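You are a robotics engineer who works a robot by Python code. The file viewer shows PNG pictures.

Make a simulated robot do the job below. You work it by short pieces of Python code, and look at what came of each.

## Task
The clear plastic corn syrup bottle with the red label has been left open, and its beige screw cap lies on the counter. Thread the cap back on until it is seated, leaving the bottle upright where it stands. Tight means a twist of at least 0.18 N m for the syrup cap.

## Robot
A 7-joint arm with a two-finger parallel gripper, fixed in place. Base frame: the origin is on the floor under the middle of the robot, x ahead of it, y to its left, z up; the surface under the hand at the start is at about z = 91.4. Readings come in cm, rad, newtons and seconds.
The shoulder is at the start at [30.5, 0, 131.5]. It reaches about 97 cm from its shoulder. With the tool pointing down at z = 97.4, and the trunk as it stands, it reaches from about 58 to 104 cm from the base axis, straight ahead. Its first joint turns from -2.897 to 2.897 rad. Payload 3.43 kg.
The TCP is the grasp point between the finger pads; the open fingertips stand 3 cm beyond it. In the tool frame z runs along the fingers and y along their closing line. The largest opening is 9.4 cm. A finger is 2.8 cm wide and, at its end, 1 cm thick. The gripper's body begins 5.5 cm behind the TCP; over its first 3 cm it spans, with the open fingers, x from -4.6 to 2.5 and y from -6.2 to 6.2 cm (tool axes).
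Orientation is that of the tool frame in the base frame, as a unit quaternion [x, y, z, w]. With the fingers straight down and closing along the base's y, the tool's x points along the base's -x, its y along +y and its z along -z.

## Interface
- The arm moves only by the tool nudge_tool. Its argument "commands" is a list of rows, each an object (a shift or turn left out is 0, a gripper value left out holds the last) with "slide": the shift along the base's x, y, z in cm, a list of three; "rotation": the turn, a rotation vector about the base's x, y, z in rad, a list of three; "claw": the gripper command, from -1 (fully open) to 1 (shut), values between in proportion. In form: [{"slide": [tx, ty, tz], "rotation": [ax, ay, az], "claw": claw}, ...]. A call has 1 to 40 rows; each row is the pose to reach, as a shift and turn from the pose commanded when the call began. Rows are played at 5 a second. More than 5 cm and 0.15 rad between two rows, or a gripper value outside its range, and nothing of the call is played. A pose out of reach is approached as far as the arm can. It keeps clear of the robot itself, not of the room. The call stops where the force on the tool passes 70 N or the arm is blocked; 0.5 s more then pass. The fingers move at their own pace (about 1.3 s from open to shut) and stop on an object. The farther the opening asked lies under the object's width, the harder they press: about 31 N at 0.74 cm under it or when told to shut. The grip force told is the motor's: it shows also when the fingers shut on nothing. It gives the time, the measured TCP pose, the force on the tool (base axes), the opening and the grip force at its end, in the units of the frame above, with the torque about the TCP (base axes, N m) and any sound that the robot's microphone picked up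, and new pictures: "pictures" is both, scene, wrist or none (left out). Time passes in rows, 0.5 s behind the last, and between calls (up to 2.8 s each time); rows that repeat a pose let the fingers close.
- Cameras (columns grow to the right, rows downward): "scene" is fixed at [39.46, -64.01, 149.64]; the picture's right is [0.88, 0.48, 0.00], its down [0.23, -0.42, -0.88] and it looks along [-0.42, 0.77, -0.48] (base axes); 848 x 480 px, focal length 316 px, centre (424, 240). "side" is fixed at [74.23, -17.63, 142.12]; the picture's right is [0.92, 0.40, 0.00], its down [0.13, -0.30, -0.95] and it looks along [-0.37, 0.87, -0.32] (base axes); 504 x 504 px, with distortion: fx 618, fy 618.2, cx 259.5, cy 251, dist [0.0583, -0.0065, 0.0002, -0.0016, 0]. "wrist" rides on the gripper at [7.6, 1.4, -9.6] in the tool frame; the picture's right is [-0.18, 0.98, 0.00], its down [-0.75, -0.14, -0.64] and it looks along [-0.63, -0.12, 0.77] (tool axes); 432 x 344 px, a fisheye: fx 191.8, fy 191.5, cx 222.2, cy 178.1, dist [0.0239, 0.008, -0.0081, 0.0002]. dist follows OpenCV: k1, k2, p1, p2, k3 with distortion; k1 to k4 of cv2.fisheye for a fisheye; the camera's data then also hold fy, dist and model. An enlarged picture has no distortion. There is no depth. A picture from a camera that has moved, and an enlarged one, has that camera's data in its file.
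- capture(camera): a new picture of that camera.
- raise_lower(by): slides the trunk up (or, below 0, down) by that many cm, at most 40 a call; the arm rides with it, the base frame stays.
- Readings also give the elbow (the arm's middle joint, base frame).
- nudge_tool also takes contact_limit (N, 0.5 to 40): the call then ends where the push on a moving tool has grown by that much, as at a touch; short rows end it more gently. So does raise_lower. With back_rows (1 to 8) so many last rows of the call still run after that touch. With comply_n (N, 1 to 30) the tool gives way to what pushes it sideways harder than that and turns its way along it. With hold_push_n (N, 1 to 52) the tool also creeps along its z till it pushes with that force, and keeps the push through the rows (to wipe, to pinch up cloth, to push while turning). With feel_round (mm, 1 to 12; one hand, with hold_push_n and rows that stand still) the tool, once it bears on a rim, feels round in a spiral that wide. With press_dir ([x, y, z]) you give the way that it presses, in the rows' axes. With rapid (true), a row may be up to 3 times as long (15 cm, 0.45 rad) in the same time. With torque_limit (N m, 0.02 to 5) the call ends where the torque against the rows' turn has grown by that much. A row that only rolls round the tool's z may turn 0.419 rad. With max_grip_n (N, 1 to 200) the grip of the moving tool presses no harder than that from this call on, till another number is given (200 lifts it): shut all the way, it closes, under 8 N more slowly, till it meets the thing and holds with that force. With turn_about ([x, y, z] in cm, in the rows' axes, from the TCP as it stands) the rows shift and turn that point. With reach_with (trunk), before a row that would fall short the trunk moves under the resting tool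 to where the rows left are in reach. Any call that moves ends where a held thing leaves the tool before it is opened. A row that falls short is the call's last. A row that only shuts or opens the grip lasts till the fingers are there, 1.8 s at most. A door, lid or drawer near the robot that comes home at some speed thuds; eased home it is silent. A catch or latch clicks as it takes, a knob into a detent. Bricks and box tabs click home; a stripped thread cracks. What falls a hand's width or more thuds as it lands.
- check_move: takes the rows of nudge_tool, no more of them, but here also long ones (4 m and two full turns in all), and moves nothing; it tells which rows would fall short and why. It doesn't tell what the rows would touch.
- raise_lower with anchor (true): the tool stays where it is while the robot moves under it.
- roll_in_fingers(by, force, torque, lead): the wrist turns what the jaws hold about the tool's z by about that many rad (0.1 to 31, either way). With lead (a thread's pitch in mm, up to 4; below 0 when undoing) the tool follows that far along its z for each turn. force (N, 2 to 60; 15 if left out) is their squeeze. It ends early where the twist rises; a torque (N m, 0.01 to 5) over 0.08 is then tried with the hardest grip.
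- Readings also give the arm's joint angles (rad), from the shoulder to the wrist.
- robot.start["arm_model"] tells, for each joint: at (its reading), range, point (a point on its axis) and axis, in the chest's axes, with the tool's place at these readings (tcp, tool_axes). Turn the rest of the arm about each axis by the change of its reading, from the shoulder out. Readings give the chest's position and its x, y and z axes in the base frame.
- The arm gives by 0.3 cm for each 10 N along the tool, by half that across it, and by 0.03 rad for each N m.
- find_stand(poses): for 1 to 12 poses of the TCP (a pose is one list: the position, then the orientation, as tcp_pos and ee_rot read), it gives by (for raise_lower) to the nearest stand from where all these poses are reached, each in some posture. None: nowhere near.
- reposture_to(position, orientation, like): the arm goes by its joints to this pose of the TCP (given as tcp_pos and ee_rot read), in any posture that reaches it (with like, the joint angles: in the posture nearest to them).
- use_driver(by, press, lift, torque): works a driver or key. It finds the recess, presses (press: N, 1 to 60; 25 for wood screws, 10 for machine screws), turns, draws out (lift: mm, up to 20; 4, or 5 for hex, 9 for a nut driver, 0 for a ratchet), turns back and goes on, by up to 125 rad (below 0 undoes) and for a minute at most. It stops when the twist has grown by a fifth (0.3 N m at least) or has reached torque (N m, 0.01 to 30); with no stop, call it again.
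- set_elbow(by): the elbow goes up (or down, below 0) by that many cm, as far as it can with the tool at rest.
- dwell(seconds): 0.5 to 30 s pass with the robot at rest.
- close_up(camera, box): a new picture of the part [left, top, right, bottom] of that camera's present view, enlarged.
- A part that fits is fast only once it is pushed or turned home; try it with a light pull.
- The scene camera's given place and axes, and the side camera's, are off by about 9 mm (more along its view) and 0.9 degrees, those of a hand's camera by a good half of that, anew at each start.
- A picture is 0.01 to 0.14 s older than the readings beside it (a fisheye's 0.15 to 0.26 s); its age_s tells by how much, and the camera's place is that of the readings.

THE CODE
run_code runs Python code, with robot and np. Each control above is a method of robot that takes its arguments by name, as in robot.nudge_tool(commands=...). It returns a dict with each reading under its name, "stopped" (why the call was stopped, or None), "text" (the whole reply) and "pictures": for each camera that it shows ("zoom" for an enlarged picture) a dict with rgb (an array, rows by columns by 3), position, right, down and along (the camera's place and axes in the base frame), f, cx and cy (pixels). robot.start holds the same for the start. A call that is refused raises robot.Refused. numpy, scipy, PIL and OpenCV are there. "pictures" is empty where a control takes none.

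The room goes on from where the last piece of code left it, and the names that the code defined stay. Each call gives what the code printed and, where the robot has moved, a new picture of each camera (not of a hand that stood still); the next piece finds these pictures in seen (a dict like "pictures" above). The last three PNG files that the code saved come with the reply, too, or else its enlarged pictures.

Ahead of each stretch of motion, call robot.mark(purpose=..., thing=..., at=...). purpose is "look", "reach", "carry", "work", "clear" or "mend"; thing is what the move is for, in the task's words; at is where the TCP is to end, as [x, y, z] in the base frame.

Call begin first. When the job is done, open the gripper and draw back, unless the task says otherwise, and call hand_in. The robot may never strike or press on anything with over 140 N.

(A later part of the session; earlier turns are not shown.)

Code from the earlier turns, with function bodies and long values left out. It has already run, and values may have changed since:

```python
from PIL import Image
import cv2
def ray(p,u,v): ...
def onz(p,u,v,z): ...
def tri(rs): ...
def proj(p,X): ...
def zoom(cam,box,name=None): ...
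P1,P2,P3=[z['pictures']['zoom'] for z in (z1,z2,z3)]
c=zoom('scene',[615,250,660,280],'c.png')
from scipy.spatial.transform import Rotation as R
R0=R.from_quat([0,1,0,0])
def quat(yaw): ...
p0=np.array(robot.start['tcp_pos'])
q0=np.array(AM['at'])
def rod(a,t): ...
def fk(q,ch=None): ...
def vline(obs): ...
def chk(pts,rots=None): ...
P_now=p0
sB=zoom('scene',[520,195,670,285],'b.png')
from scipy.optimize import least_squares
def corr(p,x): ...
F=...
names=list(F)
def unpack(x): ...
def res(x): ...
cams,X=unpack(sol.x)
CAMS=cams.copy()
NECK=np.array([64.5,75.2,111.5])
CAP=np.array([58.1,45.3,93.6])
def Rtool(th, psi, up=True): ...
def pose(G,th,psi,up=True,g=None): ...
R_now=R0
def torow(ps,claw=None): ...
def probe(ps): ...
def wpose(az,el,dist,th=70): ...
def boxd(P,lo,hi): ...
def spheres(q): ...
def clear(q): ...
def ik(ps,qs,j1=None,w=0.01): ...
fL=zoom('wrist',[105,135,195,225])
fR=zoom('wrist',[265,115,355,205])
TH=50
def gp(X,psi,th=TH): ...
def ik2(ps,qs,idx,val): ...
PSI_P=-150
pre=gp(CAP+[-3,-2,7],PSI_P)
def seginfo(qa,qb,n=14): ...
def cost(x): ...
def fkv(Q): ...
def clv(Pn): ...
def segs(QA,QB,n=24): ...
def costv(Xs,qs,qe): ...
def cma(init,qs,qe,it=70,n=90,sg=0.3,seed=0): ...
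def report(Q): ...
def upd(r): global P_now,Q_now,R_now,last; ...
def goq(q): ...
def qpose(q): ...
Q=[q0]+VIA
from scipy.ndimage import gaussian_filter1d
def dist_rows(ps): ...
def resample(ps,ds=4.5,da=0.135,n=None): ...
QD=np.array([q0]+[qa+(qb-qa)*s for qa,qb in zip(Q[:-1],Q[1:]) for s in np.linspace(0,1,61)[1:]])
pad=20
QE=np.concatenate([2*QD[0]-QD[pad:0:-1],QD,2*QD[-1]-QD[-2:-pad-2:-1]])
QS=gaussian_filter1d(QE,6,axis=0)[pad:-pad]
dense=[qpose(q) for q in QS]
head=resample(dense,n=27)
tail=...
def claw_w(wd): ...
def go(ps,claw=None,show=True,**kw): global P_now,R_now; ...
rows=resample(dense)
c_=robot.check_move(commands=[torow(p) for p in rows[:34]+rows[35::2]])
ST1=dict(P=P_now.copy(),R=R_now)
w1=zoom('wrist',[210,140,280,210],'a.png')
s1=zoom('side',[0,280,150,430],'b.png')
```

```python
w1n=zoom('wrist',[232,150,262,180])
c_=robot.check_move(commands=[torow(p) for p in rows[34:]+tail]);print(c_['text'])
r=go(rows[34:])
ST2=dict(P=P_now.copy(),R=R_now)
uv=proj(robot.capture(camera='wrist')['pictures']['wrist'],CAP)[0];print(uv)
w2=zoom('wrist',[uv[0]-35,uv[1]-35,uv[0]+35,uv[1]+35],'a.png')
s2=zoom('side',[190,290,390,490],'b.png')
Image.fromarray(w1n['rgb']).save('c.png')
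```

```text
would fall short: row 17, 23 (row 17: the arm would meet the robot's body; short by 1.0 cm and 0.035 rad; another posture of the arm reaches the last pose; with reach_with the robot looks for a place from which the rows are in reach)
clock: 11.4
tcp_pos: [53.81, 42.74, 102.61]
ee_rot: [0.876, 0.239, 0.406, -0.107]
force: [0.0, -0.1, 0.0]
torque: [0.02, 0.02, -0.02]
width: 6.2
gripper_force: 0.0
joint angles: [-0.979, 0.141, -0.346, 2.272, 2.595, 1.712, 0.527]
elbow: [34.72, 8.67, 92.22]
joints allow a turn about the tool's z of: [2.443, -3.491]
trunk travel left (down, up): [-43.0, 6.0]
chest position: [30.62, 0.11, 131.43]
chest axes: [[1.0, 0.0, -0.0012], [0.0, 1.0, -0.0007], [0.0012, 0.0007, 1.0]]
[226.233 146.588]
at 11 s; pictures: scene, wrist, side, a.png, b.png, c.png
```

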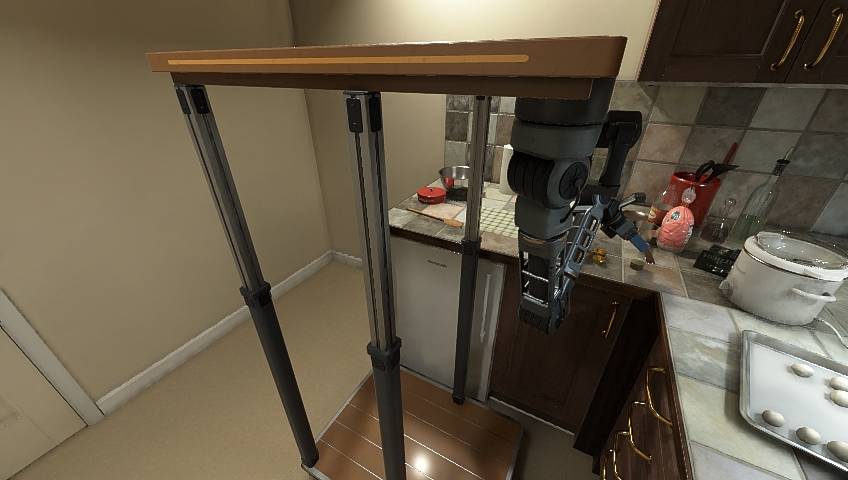

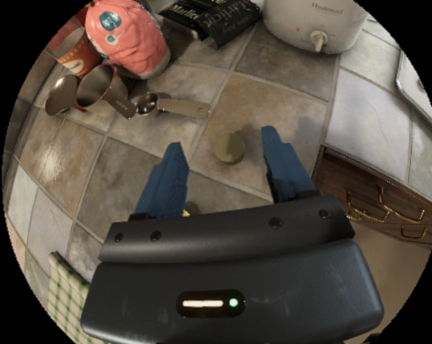

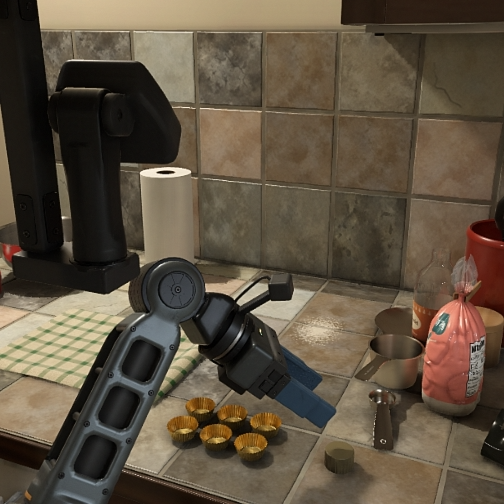

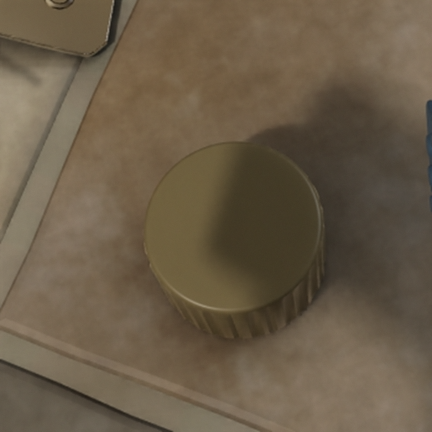

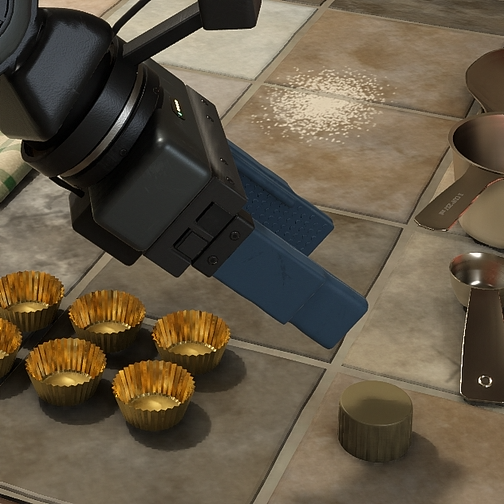

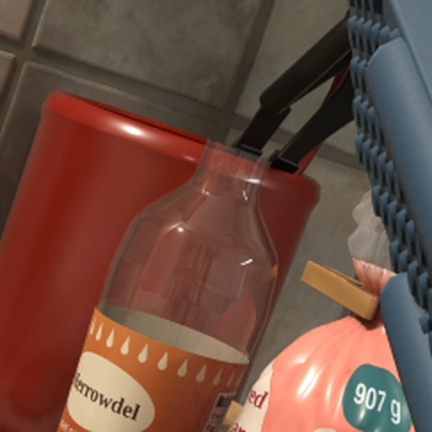

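```python
w2b=zoom('wrist',[130,50,290,210],'a.png')
w2c=zoom('wrist',[30,60,160,190],'b.png')
s2b=zoom('side',[285,370,395,480],'c.png')
for n,Xi in zip(names,X):
    if n in('t1','t2','t5'): print(n,proj(w2b,Xi),proj(w2c,Xi))
print(onz(w2,234,227,93.6))
```

```text
t1 [[-151.941  468.274]] [[224.756 466.978]]
t2 [[-319.611  374.571]] [[146.475 423.231]]
t5 [[168.392 326.06 ]] [[374.312 400.582]]
[58.193 44.918 93.6  ]
at 11 s; pictures: a.png, b.png, c.png
```

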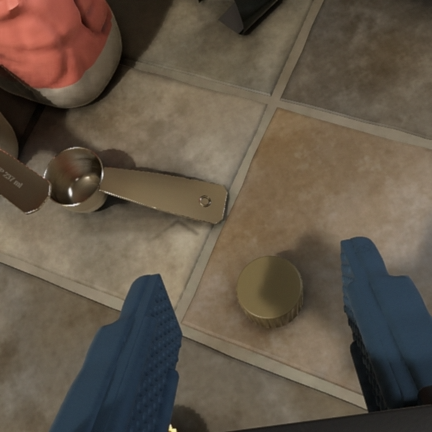

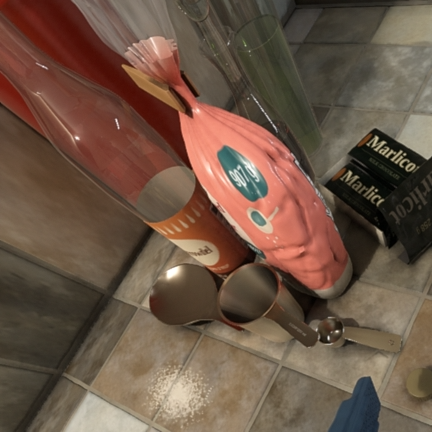

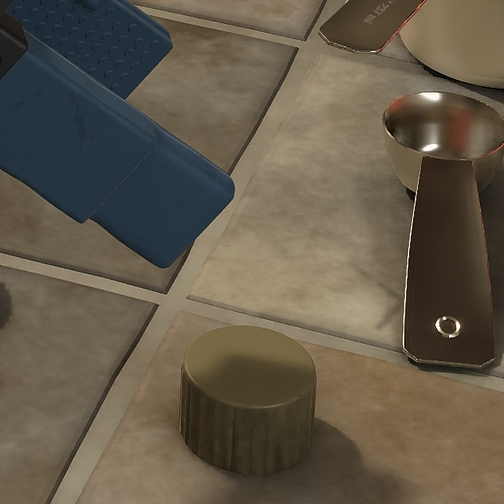

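```python
def corr2(ci,p,x):
    if ci!=2: return corr(p,x)
    M=np.stack([p['right'],p['down'],p['along']],1)
    return corr(p,np.r_[M@x[:3],M@x[3:]])
F['cap'][1].append((2,w2,234,227))
F['neck'][1].append((2,w1n,238,151))
F['hole']=(None,[(0,s2b,448,326),(1,c,627,171),(2,w2b,205,201)])
F['t7']=(91.4,[(0,s2b,307,44),(1,sB,570,229),(2,w2c,273,371)])
def tp(st,v): return st['P']+st['R'].apply(v)
ST0=dict(P=p0,R=R0)
KN=[(2,fL,289,70,tp(ST0,[1.4,-4.72,3]),.07),(2,fL,339,181,tp(ST0,[-1.4,-4.72,3]),.07),(2,fR,70,91,tp(ST0,[1.4,4.72,3]),.07),(2,fR,68,214,tp(ST0,[-1.4,4.72,3]),.07),
    (2,w2b,160,274,tp(ST2,[1.4,-3.12,3]),.07),(2,w2b,341,240,tp(ST2,[1.4,3.12,3]),.07),
    (0,s2b,235,179,tp(ST2,[1.4,3.12,3]),.1),(0,s2b,174,46,tp(ST2,[1.4,-3.12,3]),.1),(0,s2b,166,269,tp(ST2,[-1.4,3.9,3]),.12),
    (0,s1,254,53,tp(ST1,[1.4,3.5,3]),.2),(0,s1,317,115,tp(ST1,[-1.4,3.5,3]),.2)]
def BA():
    global names,CAMS,XX
    names=list(F)
    def res(x):
        zc=x[-1];cams,X=unpack(x[:-1]);r=[(zc-91.4)/0.15]
        for i,s in enumerate((1,1,.55)): r+=list(cams[i,:3]/(0.6*s))+list(cams[i,3:]/(0.01*s))
        for n,Xi in zip(names,X):
            zp,ob=F[n]
            if zp: r.append((Xi[2]-zc)/0.06)
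            for ci,p,u,v in ob:
                o,dd=ray(corr2(ci,p,cams[ci]),u,v); v_=Xi-o
                r+=list(np.cross(v_/np.linalg.norm(v_),dd)/(0.0007,0.0008,0.004)[ci])
        for ci,p,u,v,Xk,sg in KN:
            o,dd=ray(corr2(ci,p,cams[ci]),u,v); r+=list(np.cross(Xk-o,dd)/sg)
        return np.array(r)
    x0=np.concatenate([np.zeros(18)]+[tri([ray(p,u,v) for _,p,u,v in F[n][1]])[0] for n in names]+[[91.4]])
    sol=least_squares(res,x0,loss='soft_l1');CAMS,X=unpack(sol.x[:-1]);XX=dict(zip(names,X))
    sd=np.sqrt(np.diag(np.linalg.inv(sol.jac.T@sol.jac)))[18:-1].reshape(-1,3)
    print(CAMS,sol.cost,sol.x[-1]);print(np.linalg.norm(sol.fun[-3*len(KN):].reshape(-1,3),axis=1))
    for n,Xi,s in zip(names,X,sd):
        if n[0] not in 't' and n not in('c1','c2','c3','c4','cl','cl2'): print(n,Xi,s)
BA()
def C_(ci,p): return corr2(ci,p,CAMS[ci])
def circ(cn,r_,n=60): t=np.linspace(0,2*np.pi,n);return np.array(cn)+r_*np.stack([np.cos(t),np.sin(t),0*t],1)
def overlay(ci,p,curves,name,sc=2,gain=1.3):
    im=cv2.resize(np.clip(p['rgb']*gain,0,255).astype(np.uint8),None,fx=sc,fy=sc,interpolation=cv2.INTER_CUBIC)
    for cv_,col in zip(curves,[(255,0,0),(0,255,0),(0,200,255),(255,255,0),(255,0,255)]*3):
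        for u in (proj(C_(ci,p),cv_)+.5)*sc-.5: cv2.circle(im,tuple(map(lambda v:int(round(v)),u)),1,col,-1)
    Image.fromarray(im).save(name)
cp=XX['cap']
overlay(0,P2,[circ(cp,1.75),circ(cp-[0,0,2.15],1.8)],'a.png');overlay(2,w2,[circ(cp,1.75),circ(cp-[0,0,2.15],1.8)],'b.png')
```

```text
[[ 0.378 -1.266  0.165 -0.001 -0.005  0.003]
 [-0.564  1.03  -0.005 -0.01   0.001  0.005]
 [-0.113  0.159 -0.206  0.003  0.001  0.003]] 29.409333858093508 91.4056036378832
[0.352 0.713 1.094 0.727 1.297 1.403 1.058 1.511 0.355 0.529 0.705]
cap [58.013 44.923 93.79 ] [0.074 0.106 0.126]
neck [ 64.481  75.108 111.444] [0.158 0.385 0.162]
cab [ 44.605  82.507 144.175] [0.263 0.594 0.208]
bagtop [ 69.17   68.254 113.767] [0.153 0.531 0.202]
bagtie [ 68.724  67.821 107.182] [0.144 0.507 0.219]
mast [ 44.806  18.76  122.677] [0.194 0.272 0.139]
spoon [-2.949 45.624 93.066] [0.177 0.213 0.252]
hole [62.14  51.129 92.126] [0.089 0.159 0.153]
at 11 s; pictures: a.png, b.png
```

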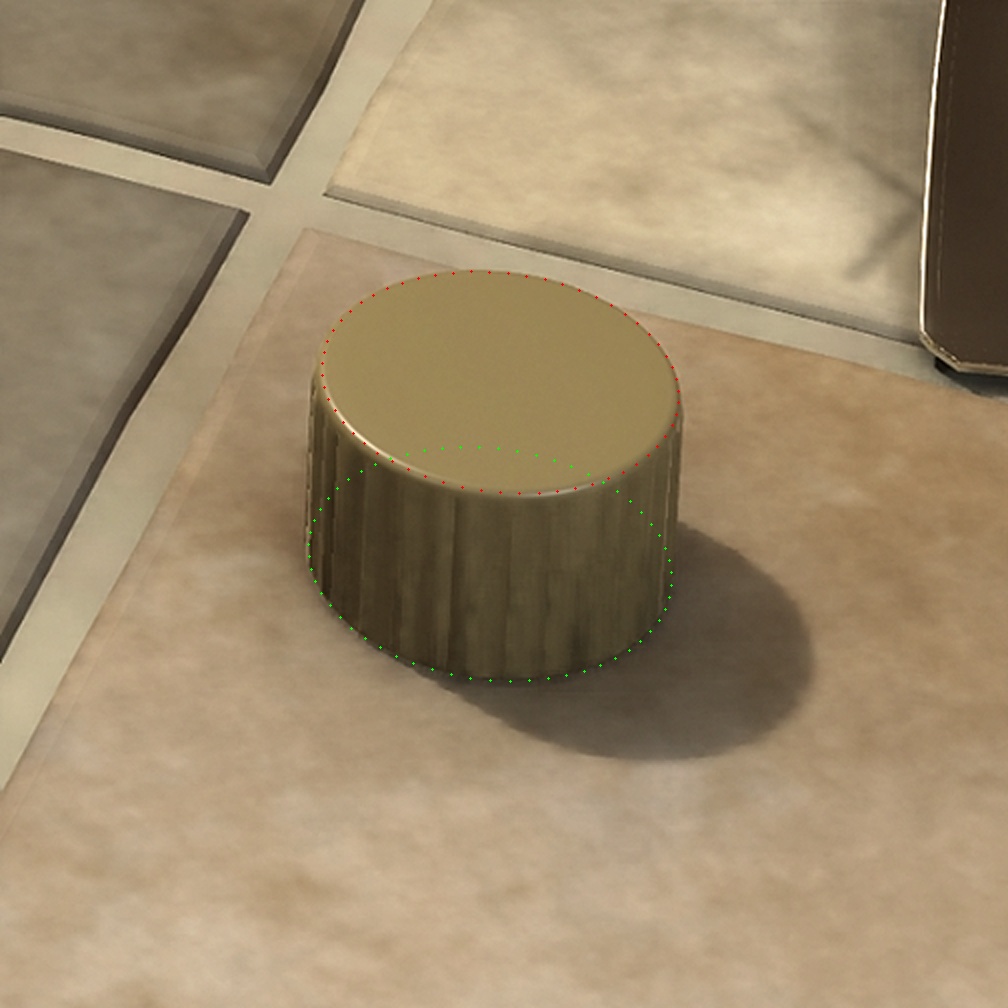

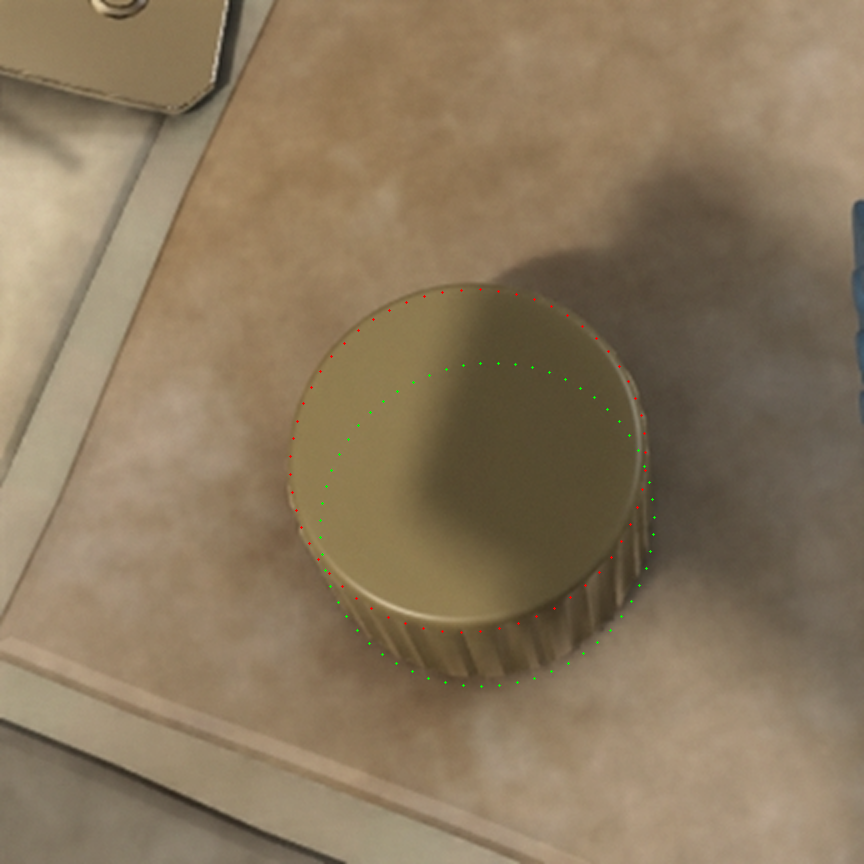

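```python
CAP=np.array([58.05,44.97,93.7]);NECK=XX['neck'].copy()
def Gof(th,up=0.8,back=0.1):
    t=np.radians(th);return np.array([-1.4+up*np.sin(t)-back*np.cos(t),0,3-up*np.cos(t)-back*np.sin(t)])
def gp(X,psi,th=None,g=None):
    th=TH if th is None else th
    return pose(X,th,psi,True,Gof(th) if g is None else g)
for th in (50,54,58,65):
    base=[gp(CAP+[0,0,-1.1],PSI_P,th),gp(CAP+[-1,1,8],PSI_P,th),gp([55,58,109],-145,th),gp([59,69,114],-138,th),gp(NECK+[0,0,2],-130,th),gp(NECK+[0,0,0],-130,th)]
    for seq in (list(range(-124,-89,3)),list(range(-154,-181,-2))):
        r=robot.check_move(commands=[torow(p) for p in base+[gp(NECK,ps_,th) for ps_ in seq]])
        fs=r['would fall short'];print(th,fs[:3],[seq[i-7] for i in fs if i>6][:1],r['text'][r['text'].find('('):][:70])
```

```text
Traceback (most recent call last):
  File "code25", line 12, in <module>
    fs=r['would fall short'];print(th,fs[:3],[seq[i-7] for i in fs if i>6][:1],r['text'][r['text'].find('('):][:70])
                                                                      ^^^
TypeError: '>' not supported between instances of 'str' and 'int'
at 11 s; pictures: scene, wrist, side
```

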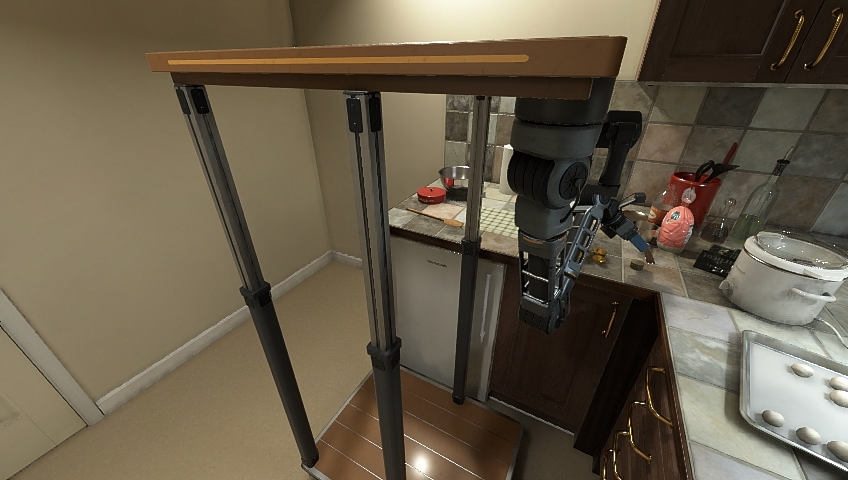

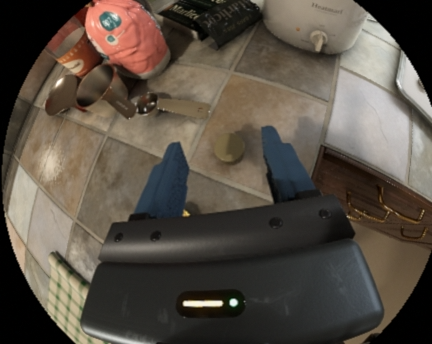

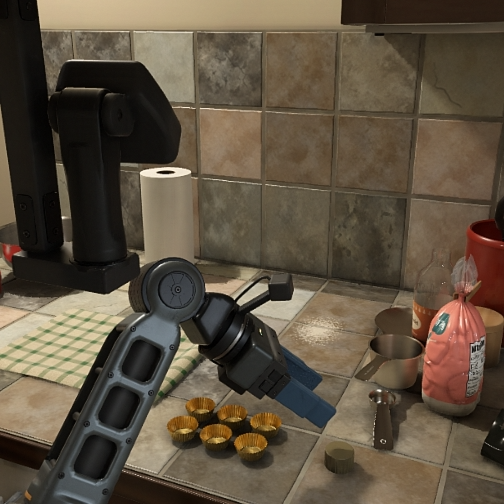

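```python
import re
def short(ps):
    t=robot.check_move(commands=[torow(p) for p in ps])['text']
    if 'every row' in t: return [],''
    return [int(v) for v in re.findall(r'\d+',t[:t.find('(')])],t[t.find('('):][:75]
for th in (50,54,58,65):
    base=[gp(CAP+[0,0,-1.1],PSI_P,th),gp(CAP+[-1,1,8],PSI_P,th),gp([55,58,109],-145,th),gp([59,69,114],-138,th),gp(NECK+[0,0,2],-130,th),gp(NECK+[0,0,0],-130,th)]
    for seq in (list(range(-124,-89,3)),[-138,-146]+list(range(-154,-181,-2))):
        fs,why=short(base+[gp(NECK,ps_,th) for ps_ in seq]);print(th,fs[:3],[seq[i-7] for i in fs if i>6][:1],why)
```

```text
50 [15, 16, 17] [-100] (row 15: the arm would meet the robot's body; short by 0.1 cm and 0.052 rad
50 [18, 19, 20] [-172] (row 18: the arm would meet the robot's body; short by 0.2 cm and 0.07 rad;
54 [11, 16, 17] [-112] (row 11: the arm would meet the robot's body; short by 0.1 cm and 0.052 rad
54 [19, 20, 21] [-174] (row 19: the arm would meet the robot's body; short by 0.1 cm and 0.07 rad;
58 [9, 17, 18] [-118] (row 9: the arm would meet the robot's body; short by 0.1 cm and 0.052 rad;
58 [20, 21, 22] [-176] (row 20: the arm would meet the robot's body; short by 0.1 cm and 0.07 rad;
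65 [18] [-91] (row 18: the arm would meet the robot's body; short by 0.1 cm and 0.07 rad;
65 [21, 22] [-178] (row 21: the arm would meet the robot's body; short by 0.2 cm and 0.07 rad;
at 11 s; pictures: scene, wrist, side
```

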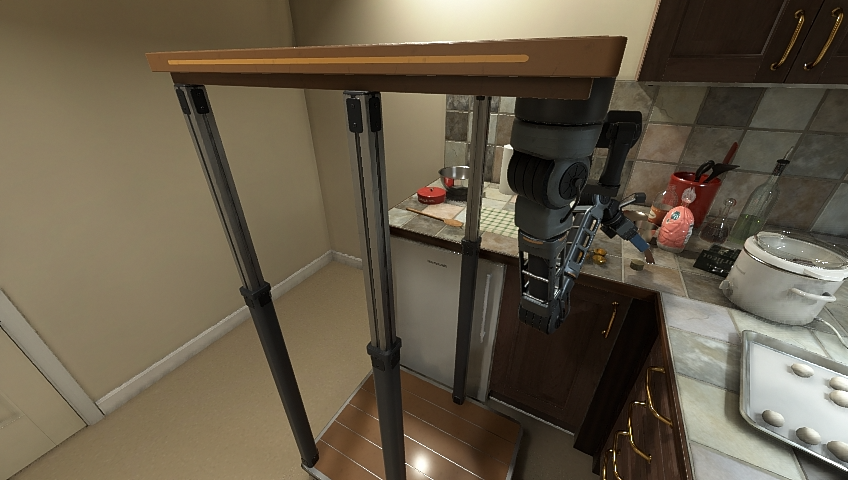

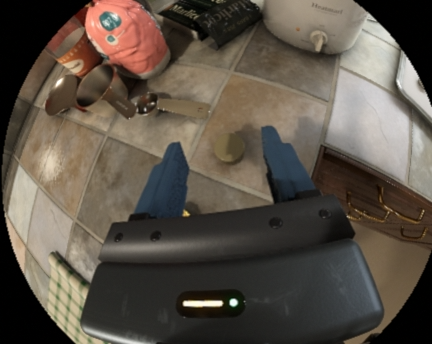

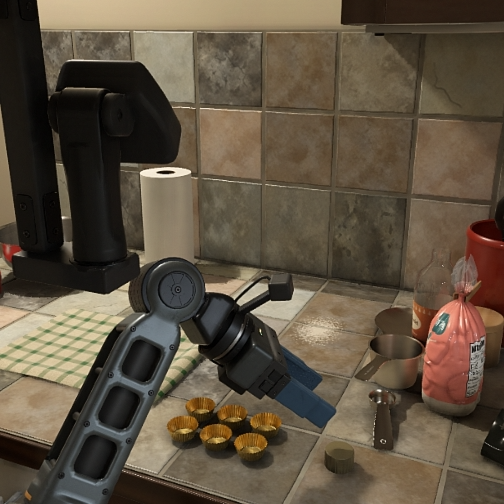

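```python
TH=50;G=Gof(50)
GP=np.array([CAP[0],CAP[1],92.62])
g0=P_now+R_now.apply(G)
ps=[gp(np.r_[g0[:2]+(GP-g0)[:2]*sx,g0[2]+(GP-g0)[2]*sz],PSI_P) for sx,sz in ((.3,.12),(.65,.33),(.9,.56),(1,.76),(1,.9),(1,.97),(1,1))]
robot.mark(purpose='reach',thing='the beige screw cap',at=ps[-1][:3])
r=go(ps,claw_w(5.2))
print(ps[-1],P_now+R_now.apply(G))
ST3=dict(P=P_now.copy(),R=R_now)
w3=zoom('wrist',[165,110,285,230]);s3=zoom('side',[280,400,380,500])
def pad(st,y): return np.array([tp(st,[x_,y,z_]) for x_,z_ in [(1.4,z) for z in np.linspace(-1,3,15)]+[(x,3) for x in np.linspace(-1.4,1.4,12)]+[(-1.4,z) for z in np.linspace(-1,3,15)]])
gg=P_now+R_now.apply(G)
overlay(2,w3,[circ([gg[0],gg[1],93.7],1.75),pad(ST3,2.6),pad(ST3,-2.6)],'a.png');overlay(0,s3,[pad(ST3,2.6),pad(ST3,3.5)],'b.png')
```

```text
clock: 13.1
tcp_pos: [56.98, 44.17, 94.94]
ee_rot: [0.876, 0.231, 0.41, -0.108]
force: [0.7, 0.3, 0.0]
torque: [0.01, 0.02, 0.01]
width: 5.17
gripper_force: 0.0
joint angles: [-0.93, 0.07, -0.316, 2.093, 2.62, 1.454, 0.602]
elbow: [33.42, 5.76, 91.5]
joints allow a turn about the tool's z of: [2.269, -3.491]
trunk travel left (down, up): [-43.0, 6.0]
chest position: [30.62, 0.1, 131.43]
chest axes: [[1.0, 0.0, -0.0012], [0.0, 1.0, -0.0007], [0.0012, 0.0007, 1.0]]
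[56.92569925478861, 44.32088466210211, 94.82082504942619, 0.875426098065593, 0.23456971600980442, 0.4082178936767348, -0.109381654946615] [58.115 44.813 92.743]
at 13 s; pictures: scene, wrist, side, a.png, b.png
```

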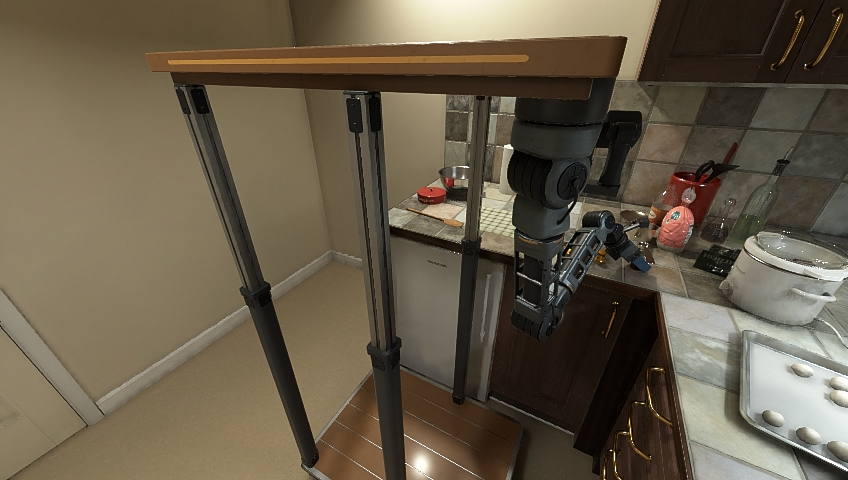

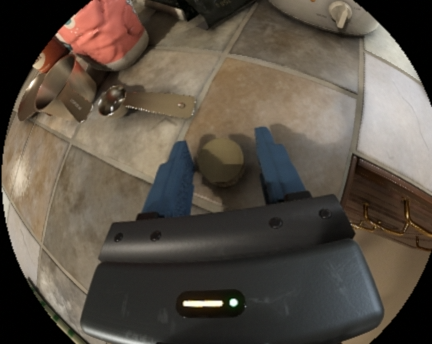

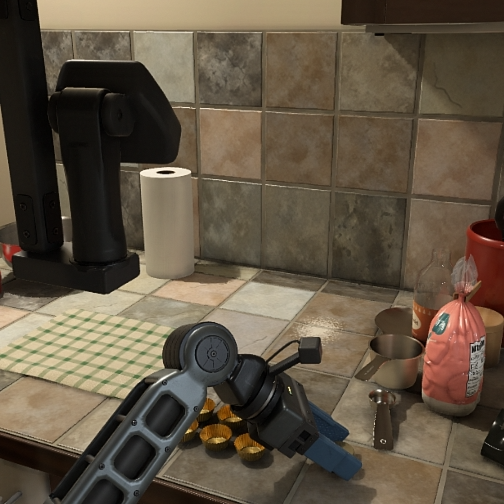

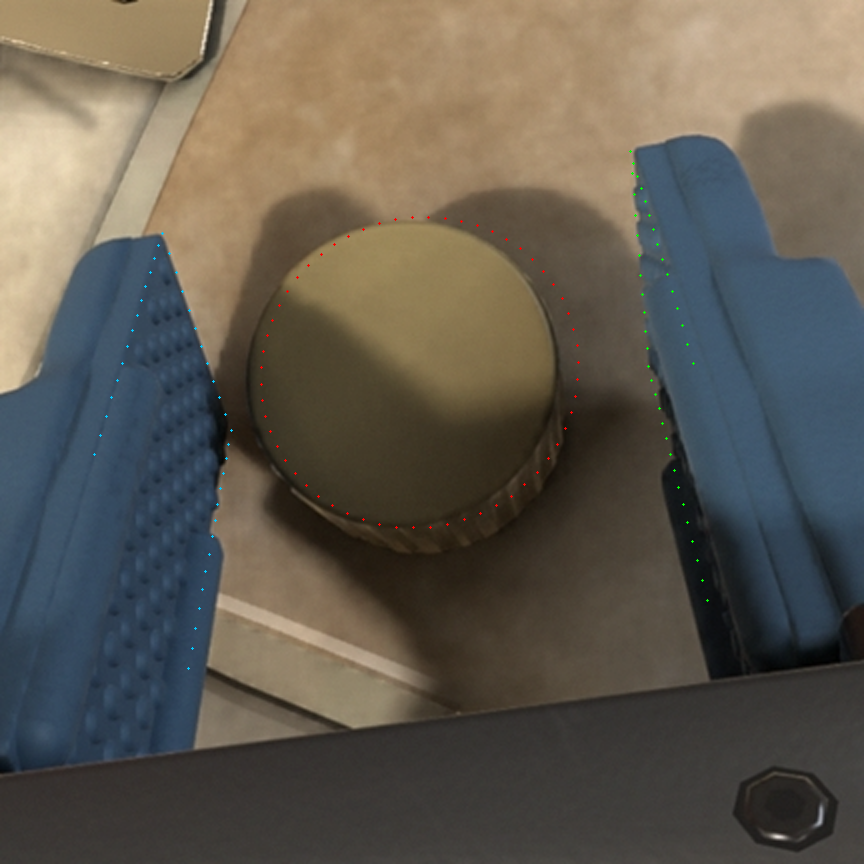

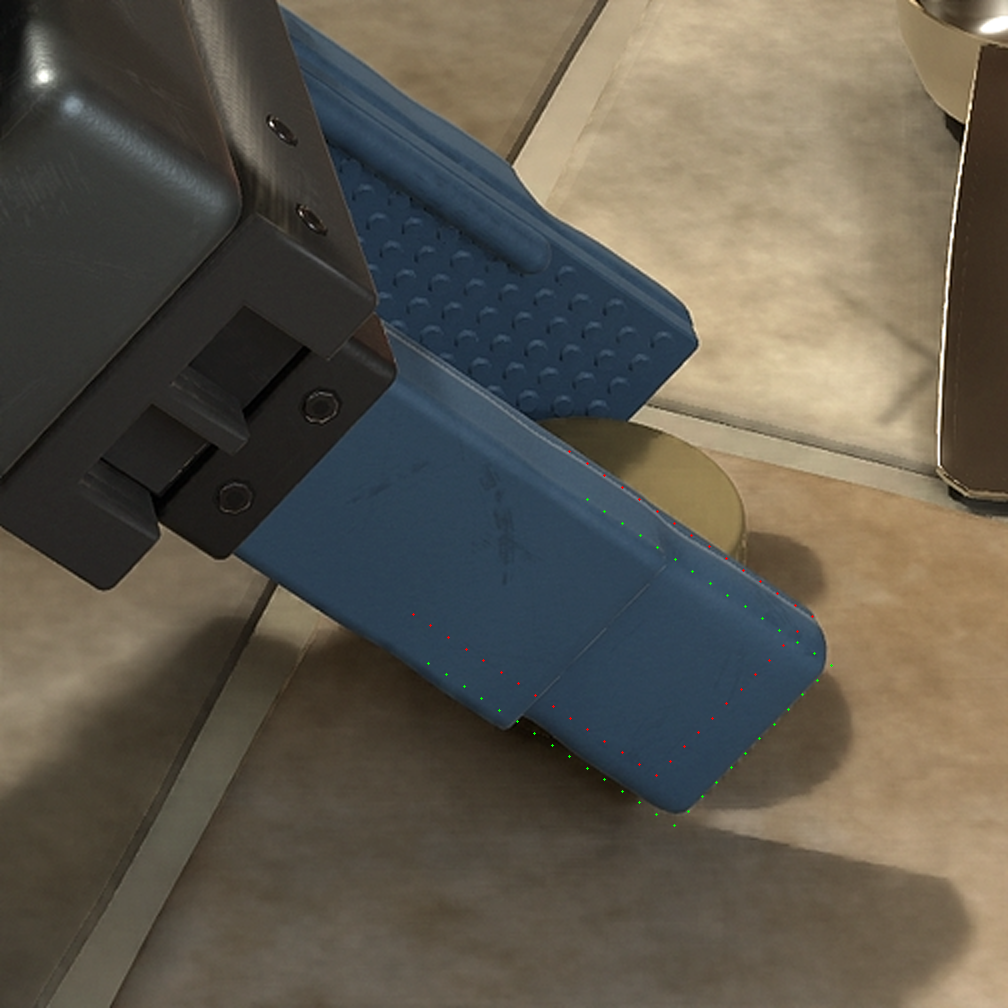

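```python
sl=[-0.08,0.15,-0.12]
robot.mark(purpose='reach',thing='the beige screw cap',at=(P_now+sl).tolist())
r=upd(robot.nudge_tool(commands=[{'slide':sl,'claw':claw_w(4.4)},{'slide':sl,'claw':1}]));print(r['text'])
ST4=dict(P=P_now.copy(),R=R_now)
w4=zoom('wrist',[165,110,285,230]);s4=zoom('side',[280,400,380,500])
gg=P_now+R_now.apply(G);print(gg)
overlay(2,w4,[circ([gg[0],gg[1],93.65],1.73),circ([gg[0],gg[1],91.5],1.78)],'a.png');overlay(0,s4,[circ([gg[0],gg[1],93.7],1.75)],'b.png')
```

```text
clock: 14.4
tcp_pos: [57.01, 44.27, 94.69]
ee_rot: [0.876, 0.231, 0.41, -0.108]
force: [0.2, 0.3, 0.5]
torque: [-0.03, -0.03, -0.02]
width: 3.51
gripper_force: 30.9
joint angles: [-0.932, 0.068, -0.318, 2.089, 2.616, 1.452, 0.607]
elbow: [33.42, 5.76, 91.5]
joints allow a turn about the tool's z of: [2.269, -3.491]
trunk travel left (down, up): [-43.0, 6.0]
chest position: [30.62, 0.1, 131.43]
chest axes: [[1.0, 0.0, -0.0012], [0.0, 1.0, -0.0007], [0.0012, 0.0007, 1.0]]
[58.145 44.913 92.493]
at 14 s; pictures: scene, wrist, side, a.png, b.png
```

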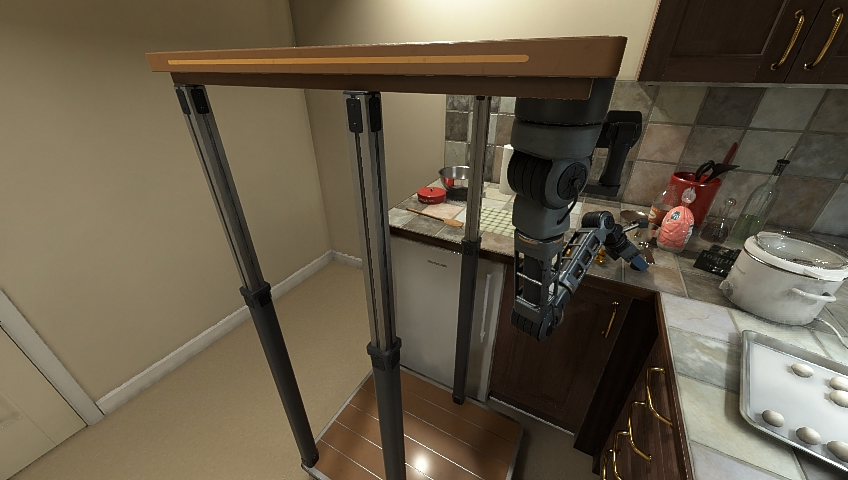

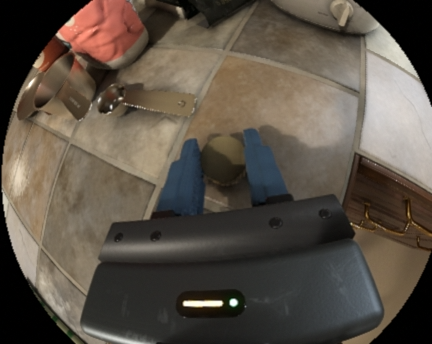

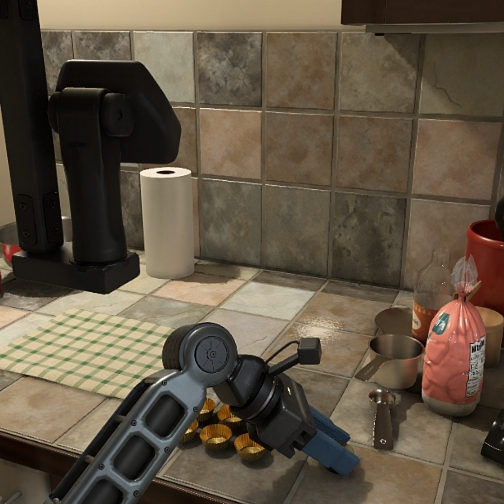

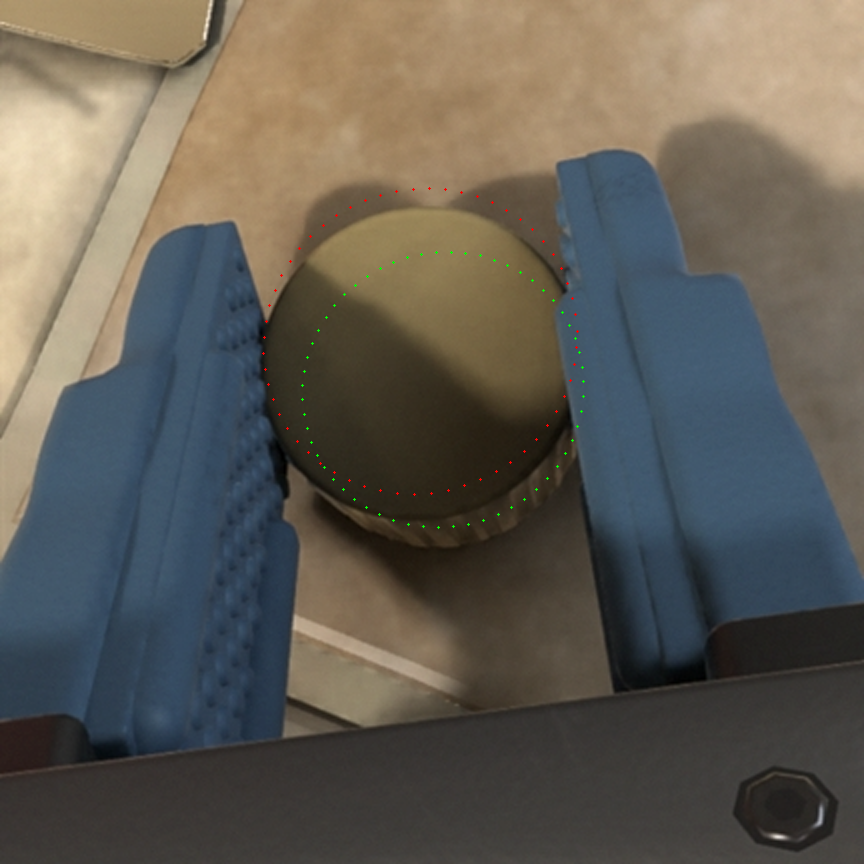

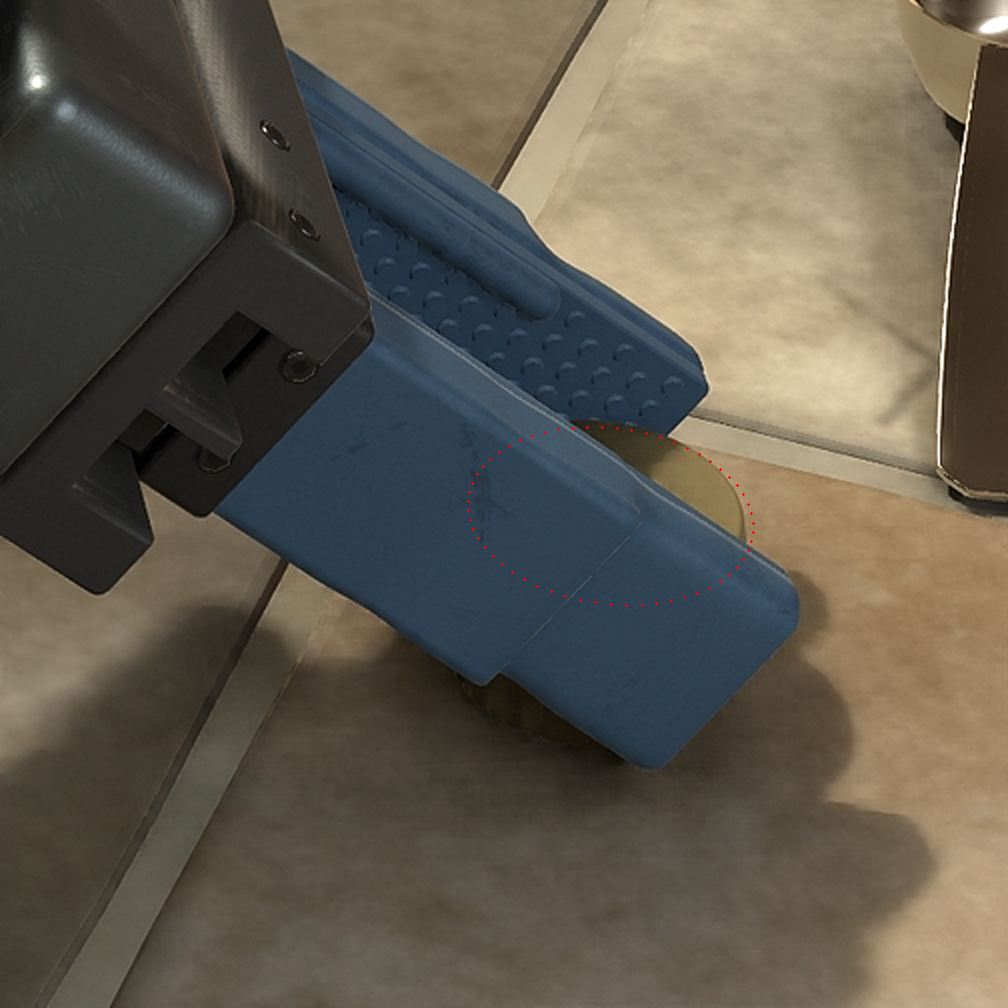

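```python
from scipy.interpolate import PchipInterpolator
def curve(keys,n=120):
    K=np.array(keys,float);u=np.r_[0,np.cumsum(np.linalg.norm(np.diff(K[:,:3],axis=0),axis=1)+0.05*np.abs(np.diff(K[:,3])))]
    Kd=PchipInterpolator(u,K)(np.linspace(0,u[-1],n));return [gp(k[:3],k[3]) for k in Kd]
def ease(dense,n):
    s=np.linspace(0,1,n+1)[1:];s=0.35*s+0.65*(3*s*s-2*s**3);return [dense[int(round(v*(len(dense)-1)))] for v in s]
LOOK=np.array([61.3,71.9,113.8])
carry=ease(curve([[*gg,-150.4],[58,45.2,96,-150],[57,49,103,-148],[55.5,58,110.5,-144],[58,67,113.6,-139],[*LOOK,-135]],400),18)
print(dist_rows(carry)[0].max())
fs,why=short(carry+[gp(NECK+[0,0,1.6],-112),gp(NECK,-112),gp(NECK,-125),gp(NECK,-140),gp(NECK,-155),gp(NECK,-167)]);print(fs,why)
if not [i for i in fs if i<=18]:
    robot.mark(purpose='carry',thing='the beige screw cap',at=carry[-1][:3])
    r=go(carry)
    ST5=dict(P=P_now.copy(),R=R_now);print(carry[-1],P_now+R_now.apply(G))
    w5=zoom('wrist',[150,75,290,215],'a.png');s5=zoom('side',[385,210,475,300],'b.png');c5=zoom('scene',[640,165,720,215],'c.png')
```

```text
3.041576860998133
[19] (row 19: the arm would meet the robot's body; short by 1.3 cm and 0.122 rad
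clock: 21.2
tcp_pos: [60.24, 71.1, 116.02]
ee_rot: [0.837, 0.347, 0.389, -0.164]
force: [-0.8, 0.7, 0.6]
torque: [0.0, 0.06, -0.02]
width: 3.51
gripper_force: 31.1
joint angles: [-1.749, 1.045, 0.84, 1.433, 2.356, 1.225, -0.054]
elbow: [27.16, 36.11, 113.74]
joints allow a turn about the tool's z of: [3.491, -0.698]
trunk travel left (down, up): [-43.0, 6.0]
chest position: [30.63, 0.03, 131.48]
chest axes: [[1.0, 0.0, -0.0011], [0.0, 1.0, -0.0014], [0.0011, 0.0014, 1.0]]
[60.38201228560041, 70.98201228560042, 116.00082504942618, 0.837319214598759, 0.3468289747223939, 0.39044836208773004, -0.16172900698309867] [ 61.147  72.027 113.818]
at 21 s; pictures: scene, wrist, side, a.png, b.png, c.png
```

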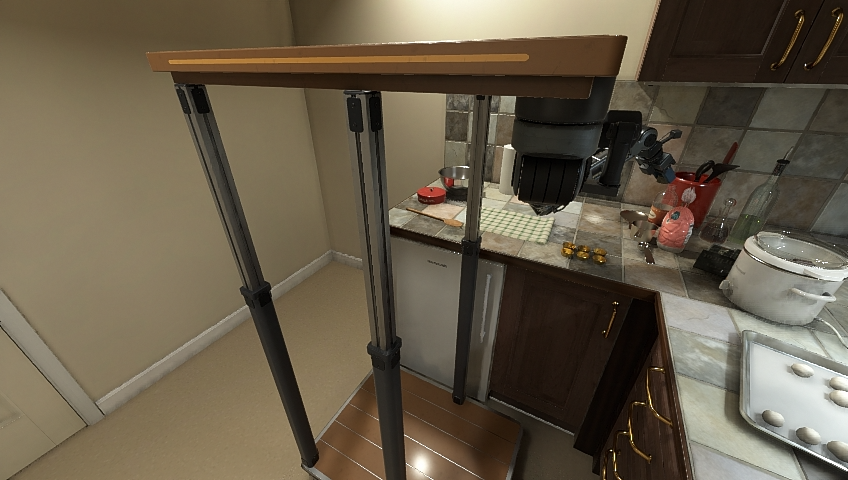

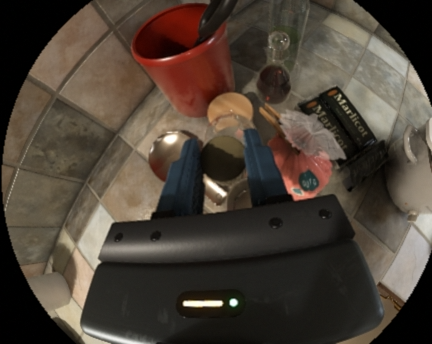

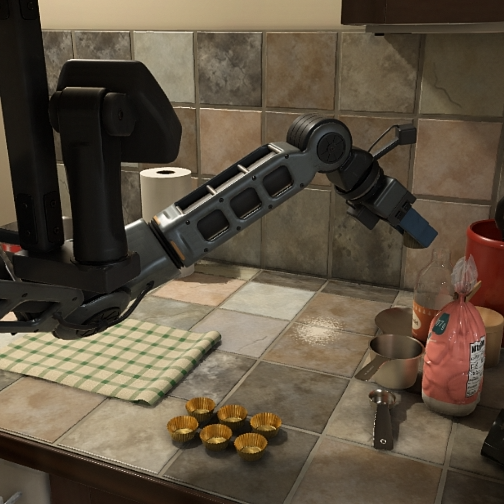

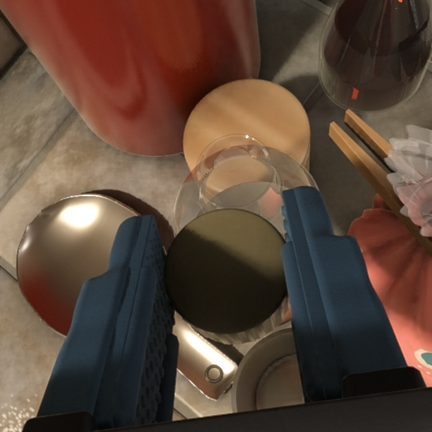

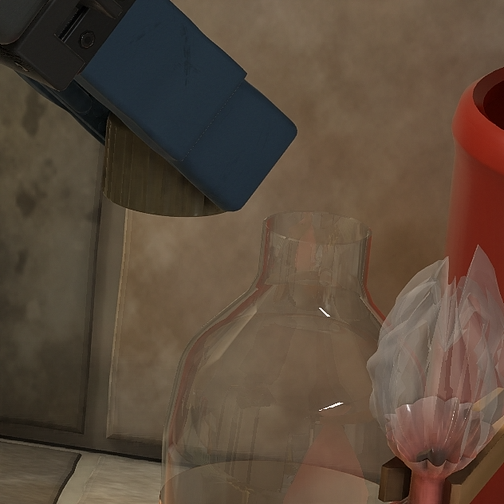

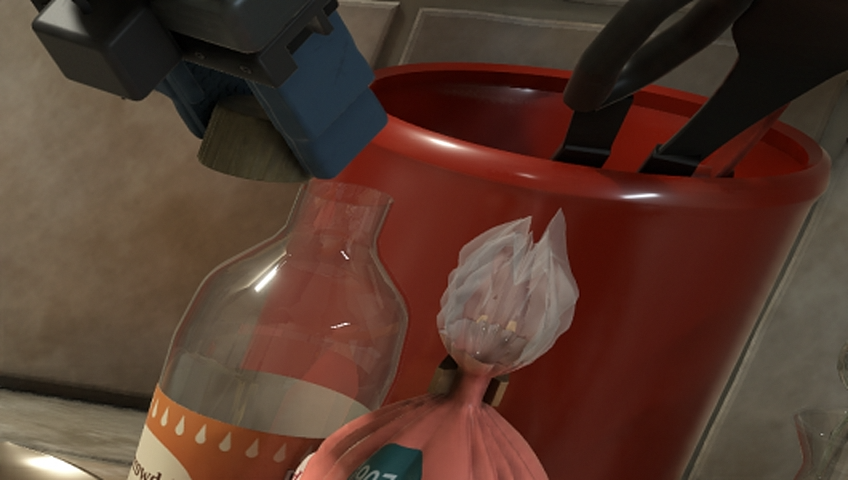

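```python
w5n=zoom('wrist',[200,100,260,160]);w5c=zoom('wrist',[190,125,256,191]);w5b=zoom('wrist',[245,85,360,200])
overlay(2,w5n,[circ(NECK,1.5)],'a.png',gain=1.1)
ct=ST4['R'].inv().apply(np.array([58.02,44.85,93.68])-ST4['P']);print(ct)
overlay(2,w5c,[circ(tp(ST5,ct),1.75)],'b.png',gain=1.8)
Image.fromarray(cv2.resize(w5b['rgb'],None,fx=2,fy=2,interpolation=cv2.INTER_CUBIC)).save('c.png')
for st,p in ((ST0,fL),(ST1,w1),(ST2,w2),(ST3,w3),(ST4,w4),(ST5,w5)):
    print(st['R'].inv().apply(p['position']-st['P']),st['R'].inv().apply(p['along']))
```

```text
[-0.029 -0.007  1.541]
[ 7.64  1.41 -9.62] [-0.63  -0.118  0.767]
[ 7.67   1.487 -9.584] [-0.631 -0.118  0.767]
[ 7.653  1.517 -9.649] [-0.632 -0.118  0.766]
[ 7.674  1.528 -9.58 ] [-0.632 -0.121  0.765]
[ 7.578  1.461 -9.944] [-0.632 -0.12   0.765]
[ 7.689  1.599 -9.763] [-0.631 -0.118  0.767]
at 21 s; pictures: a.png, b.png, c.png
```

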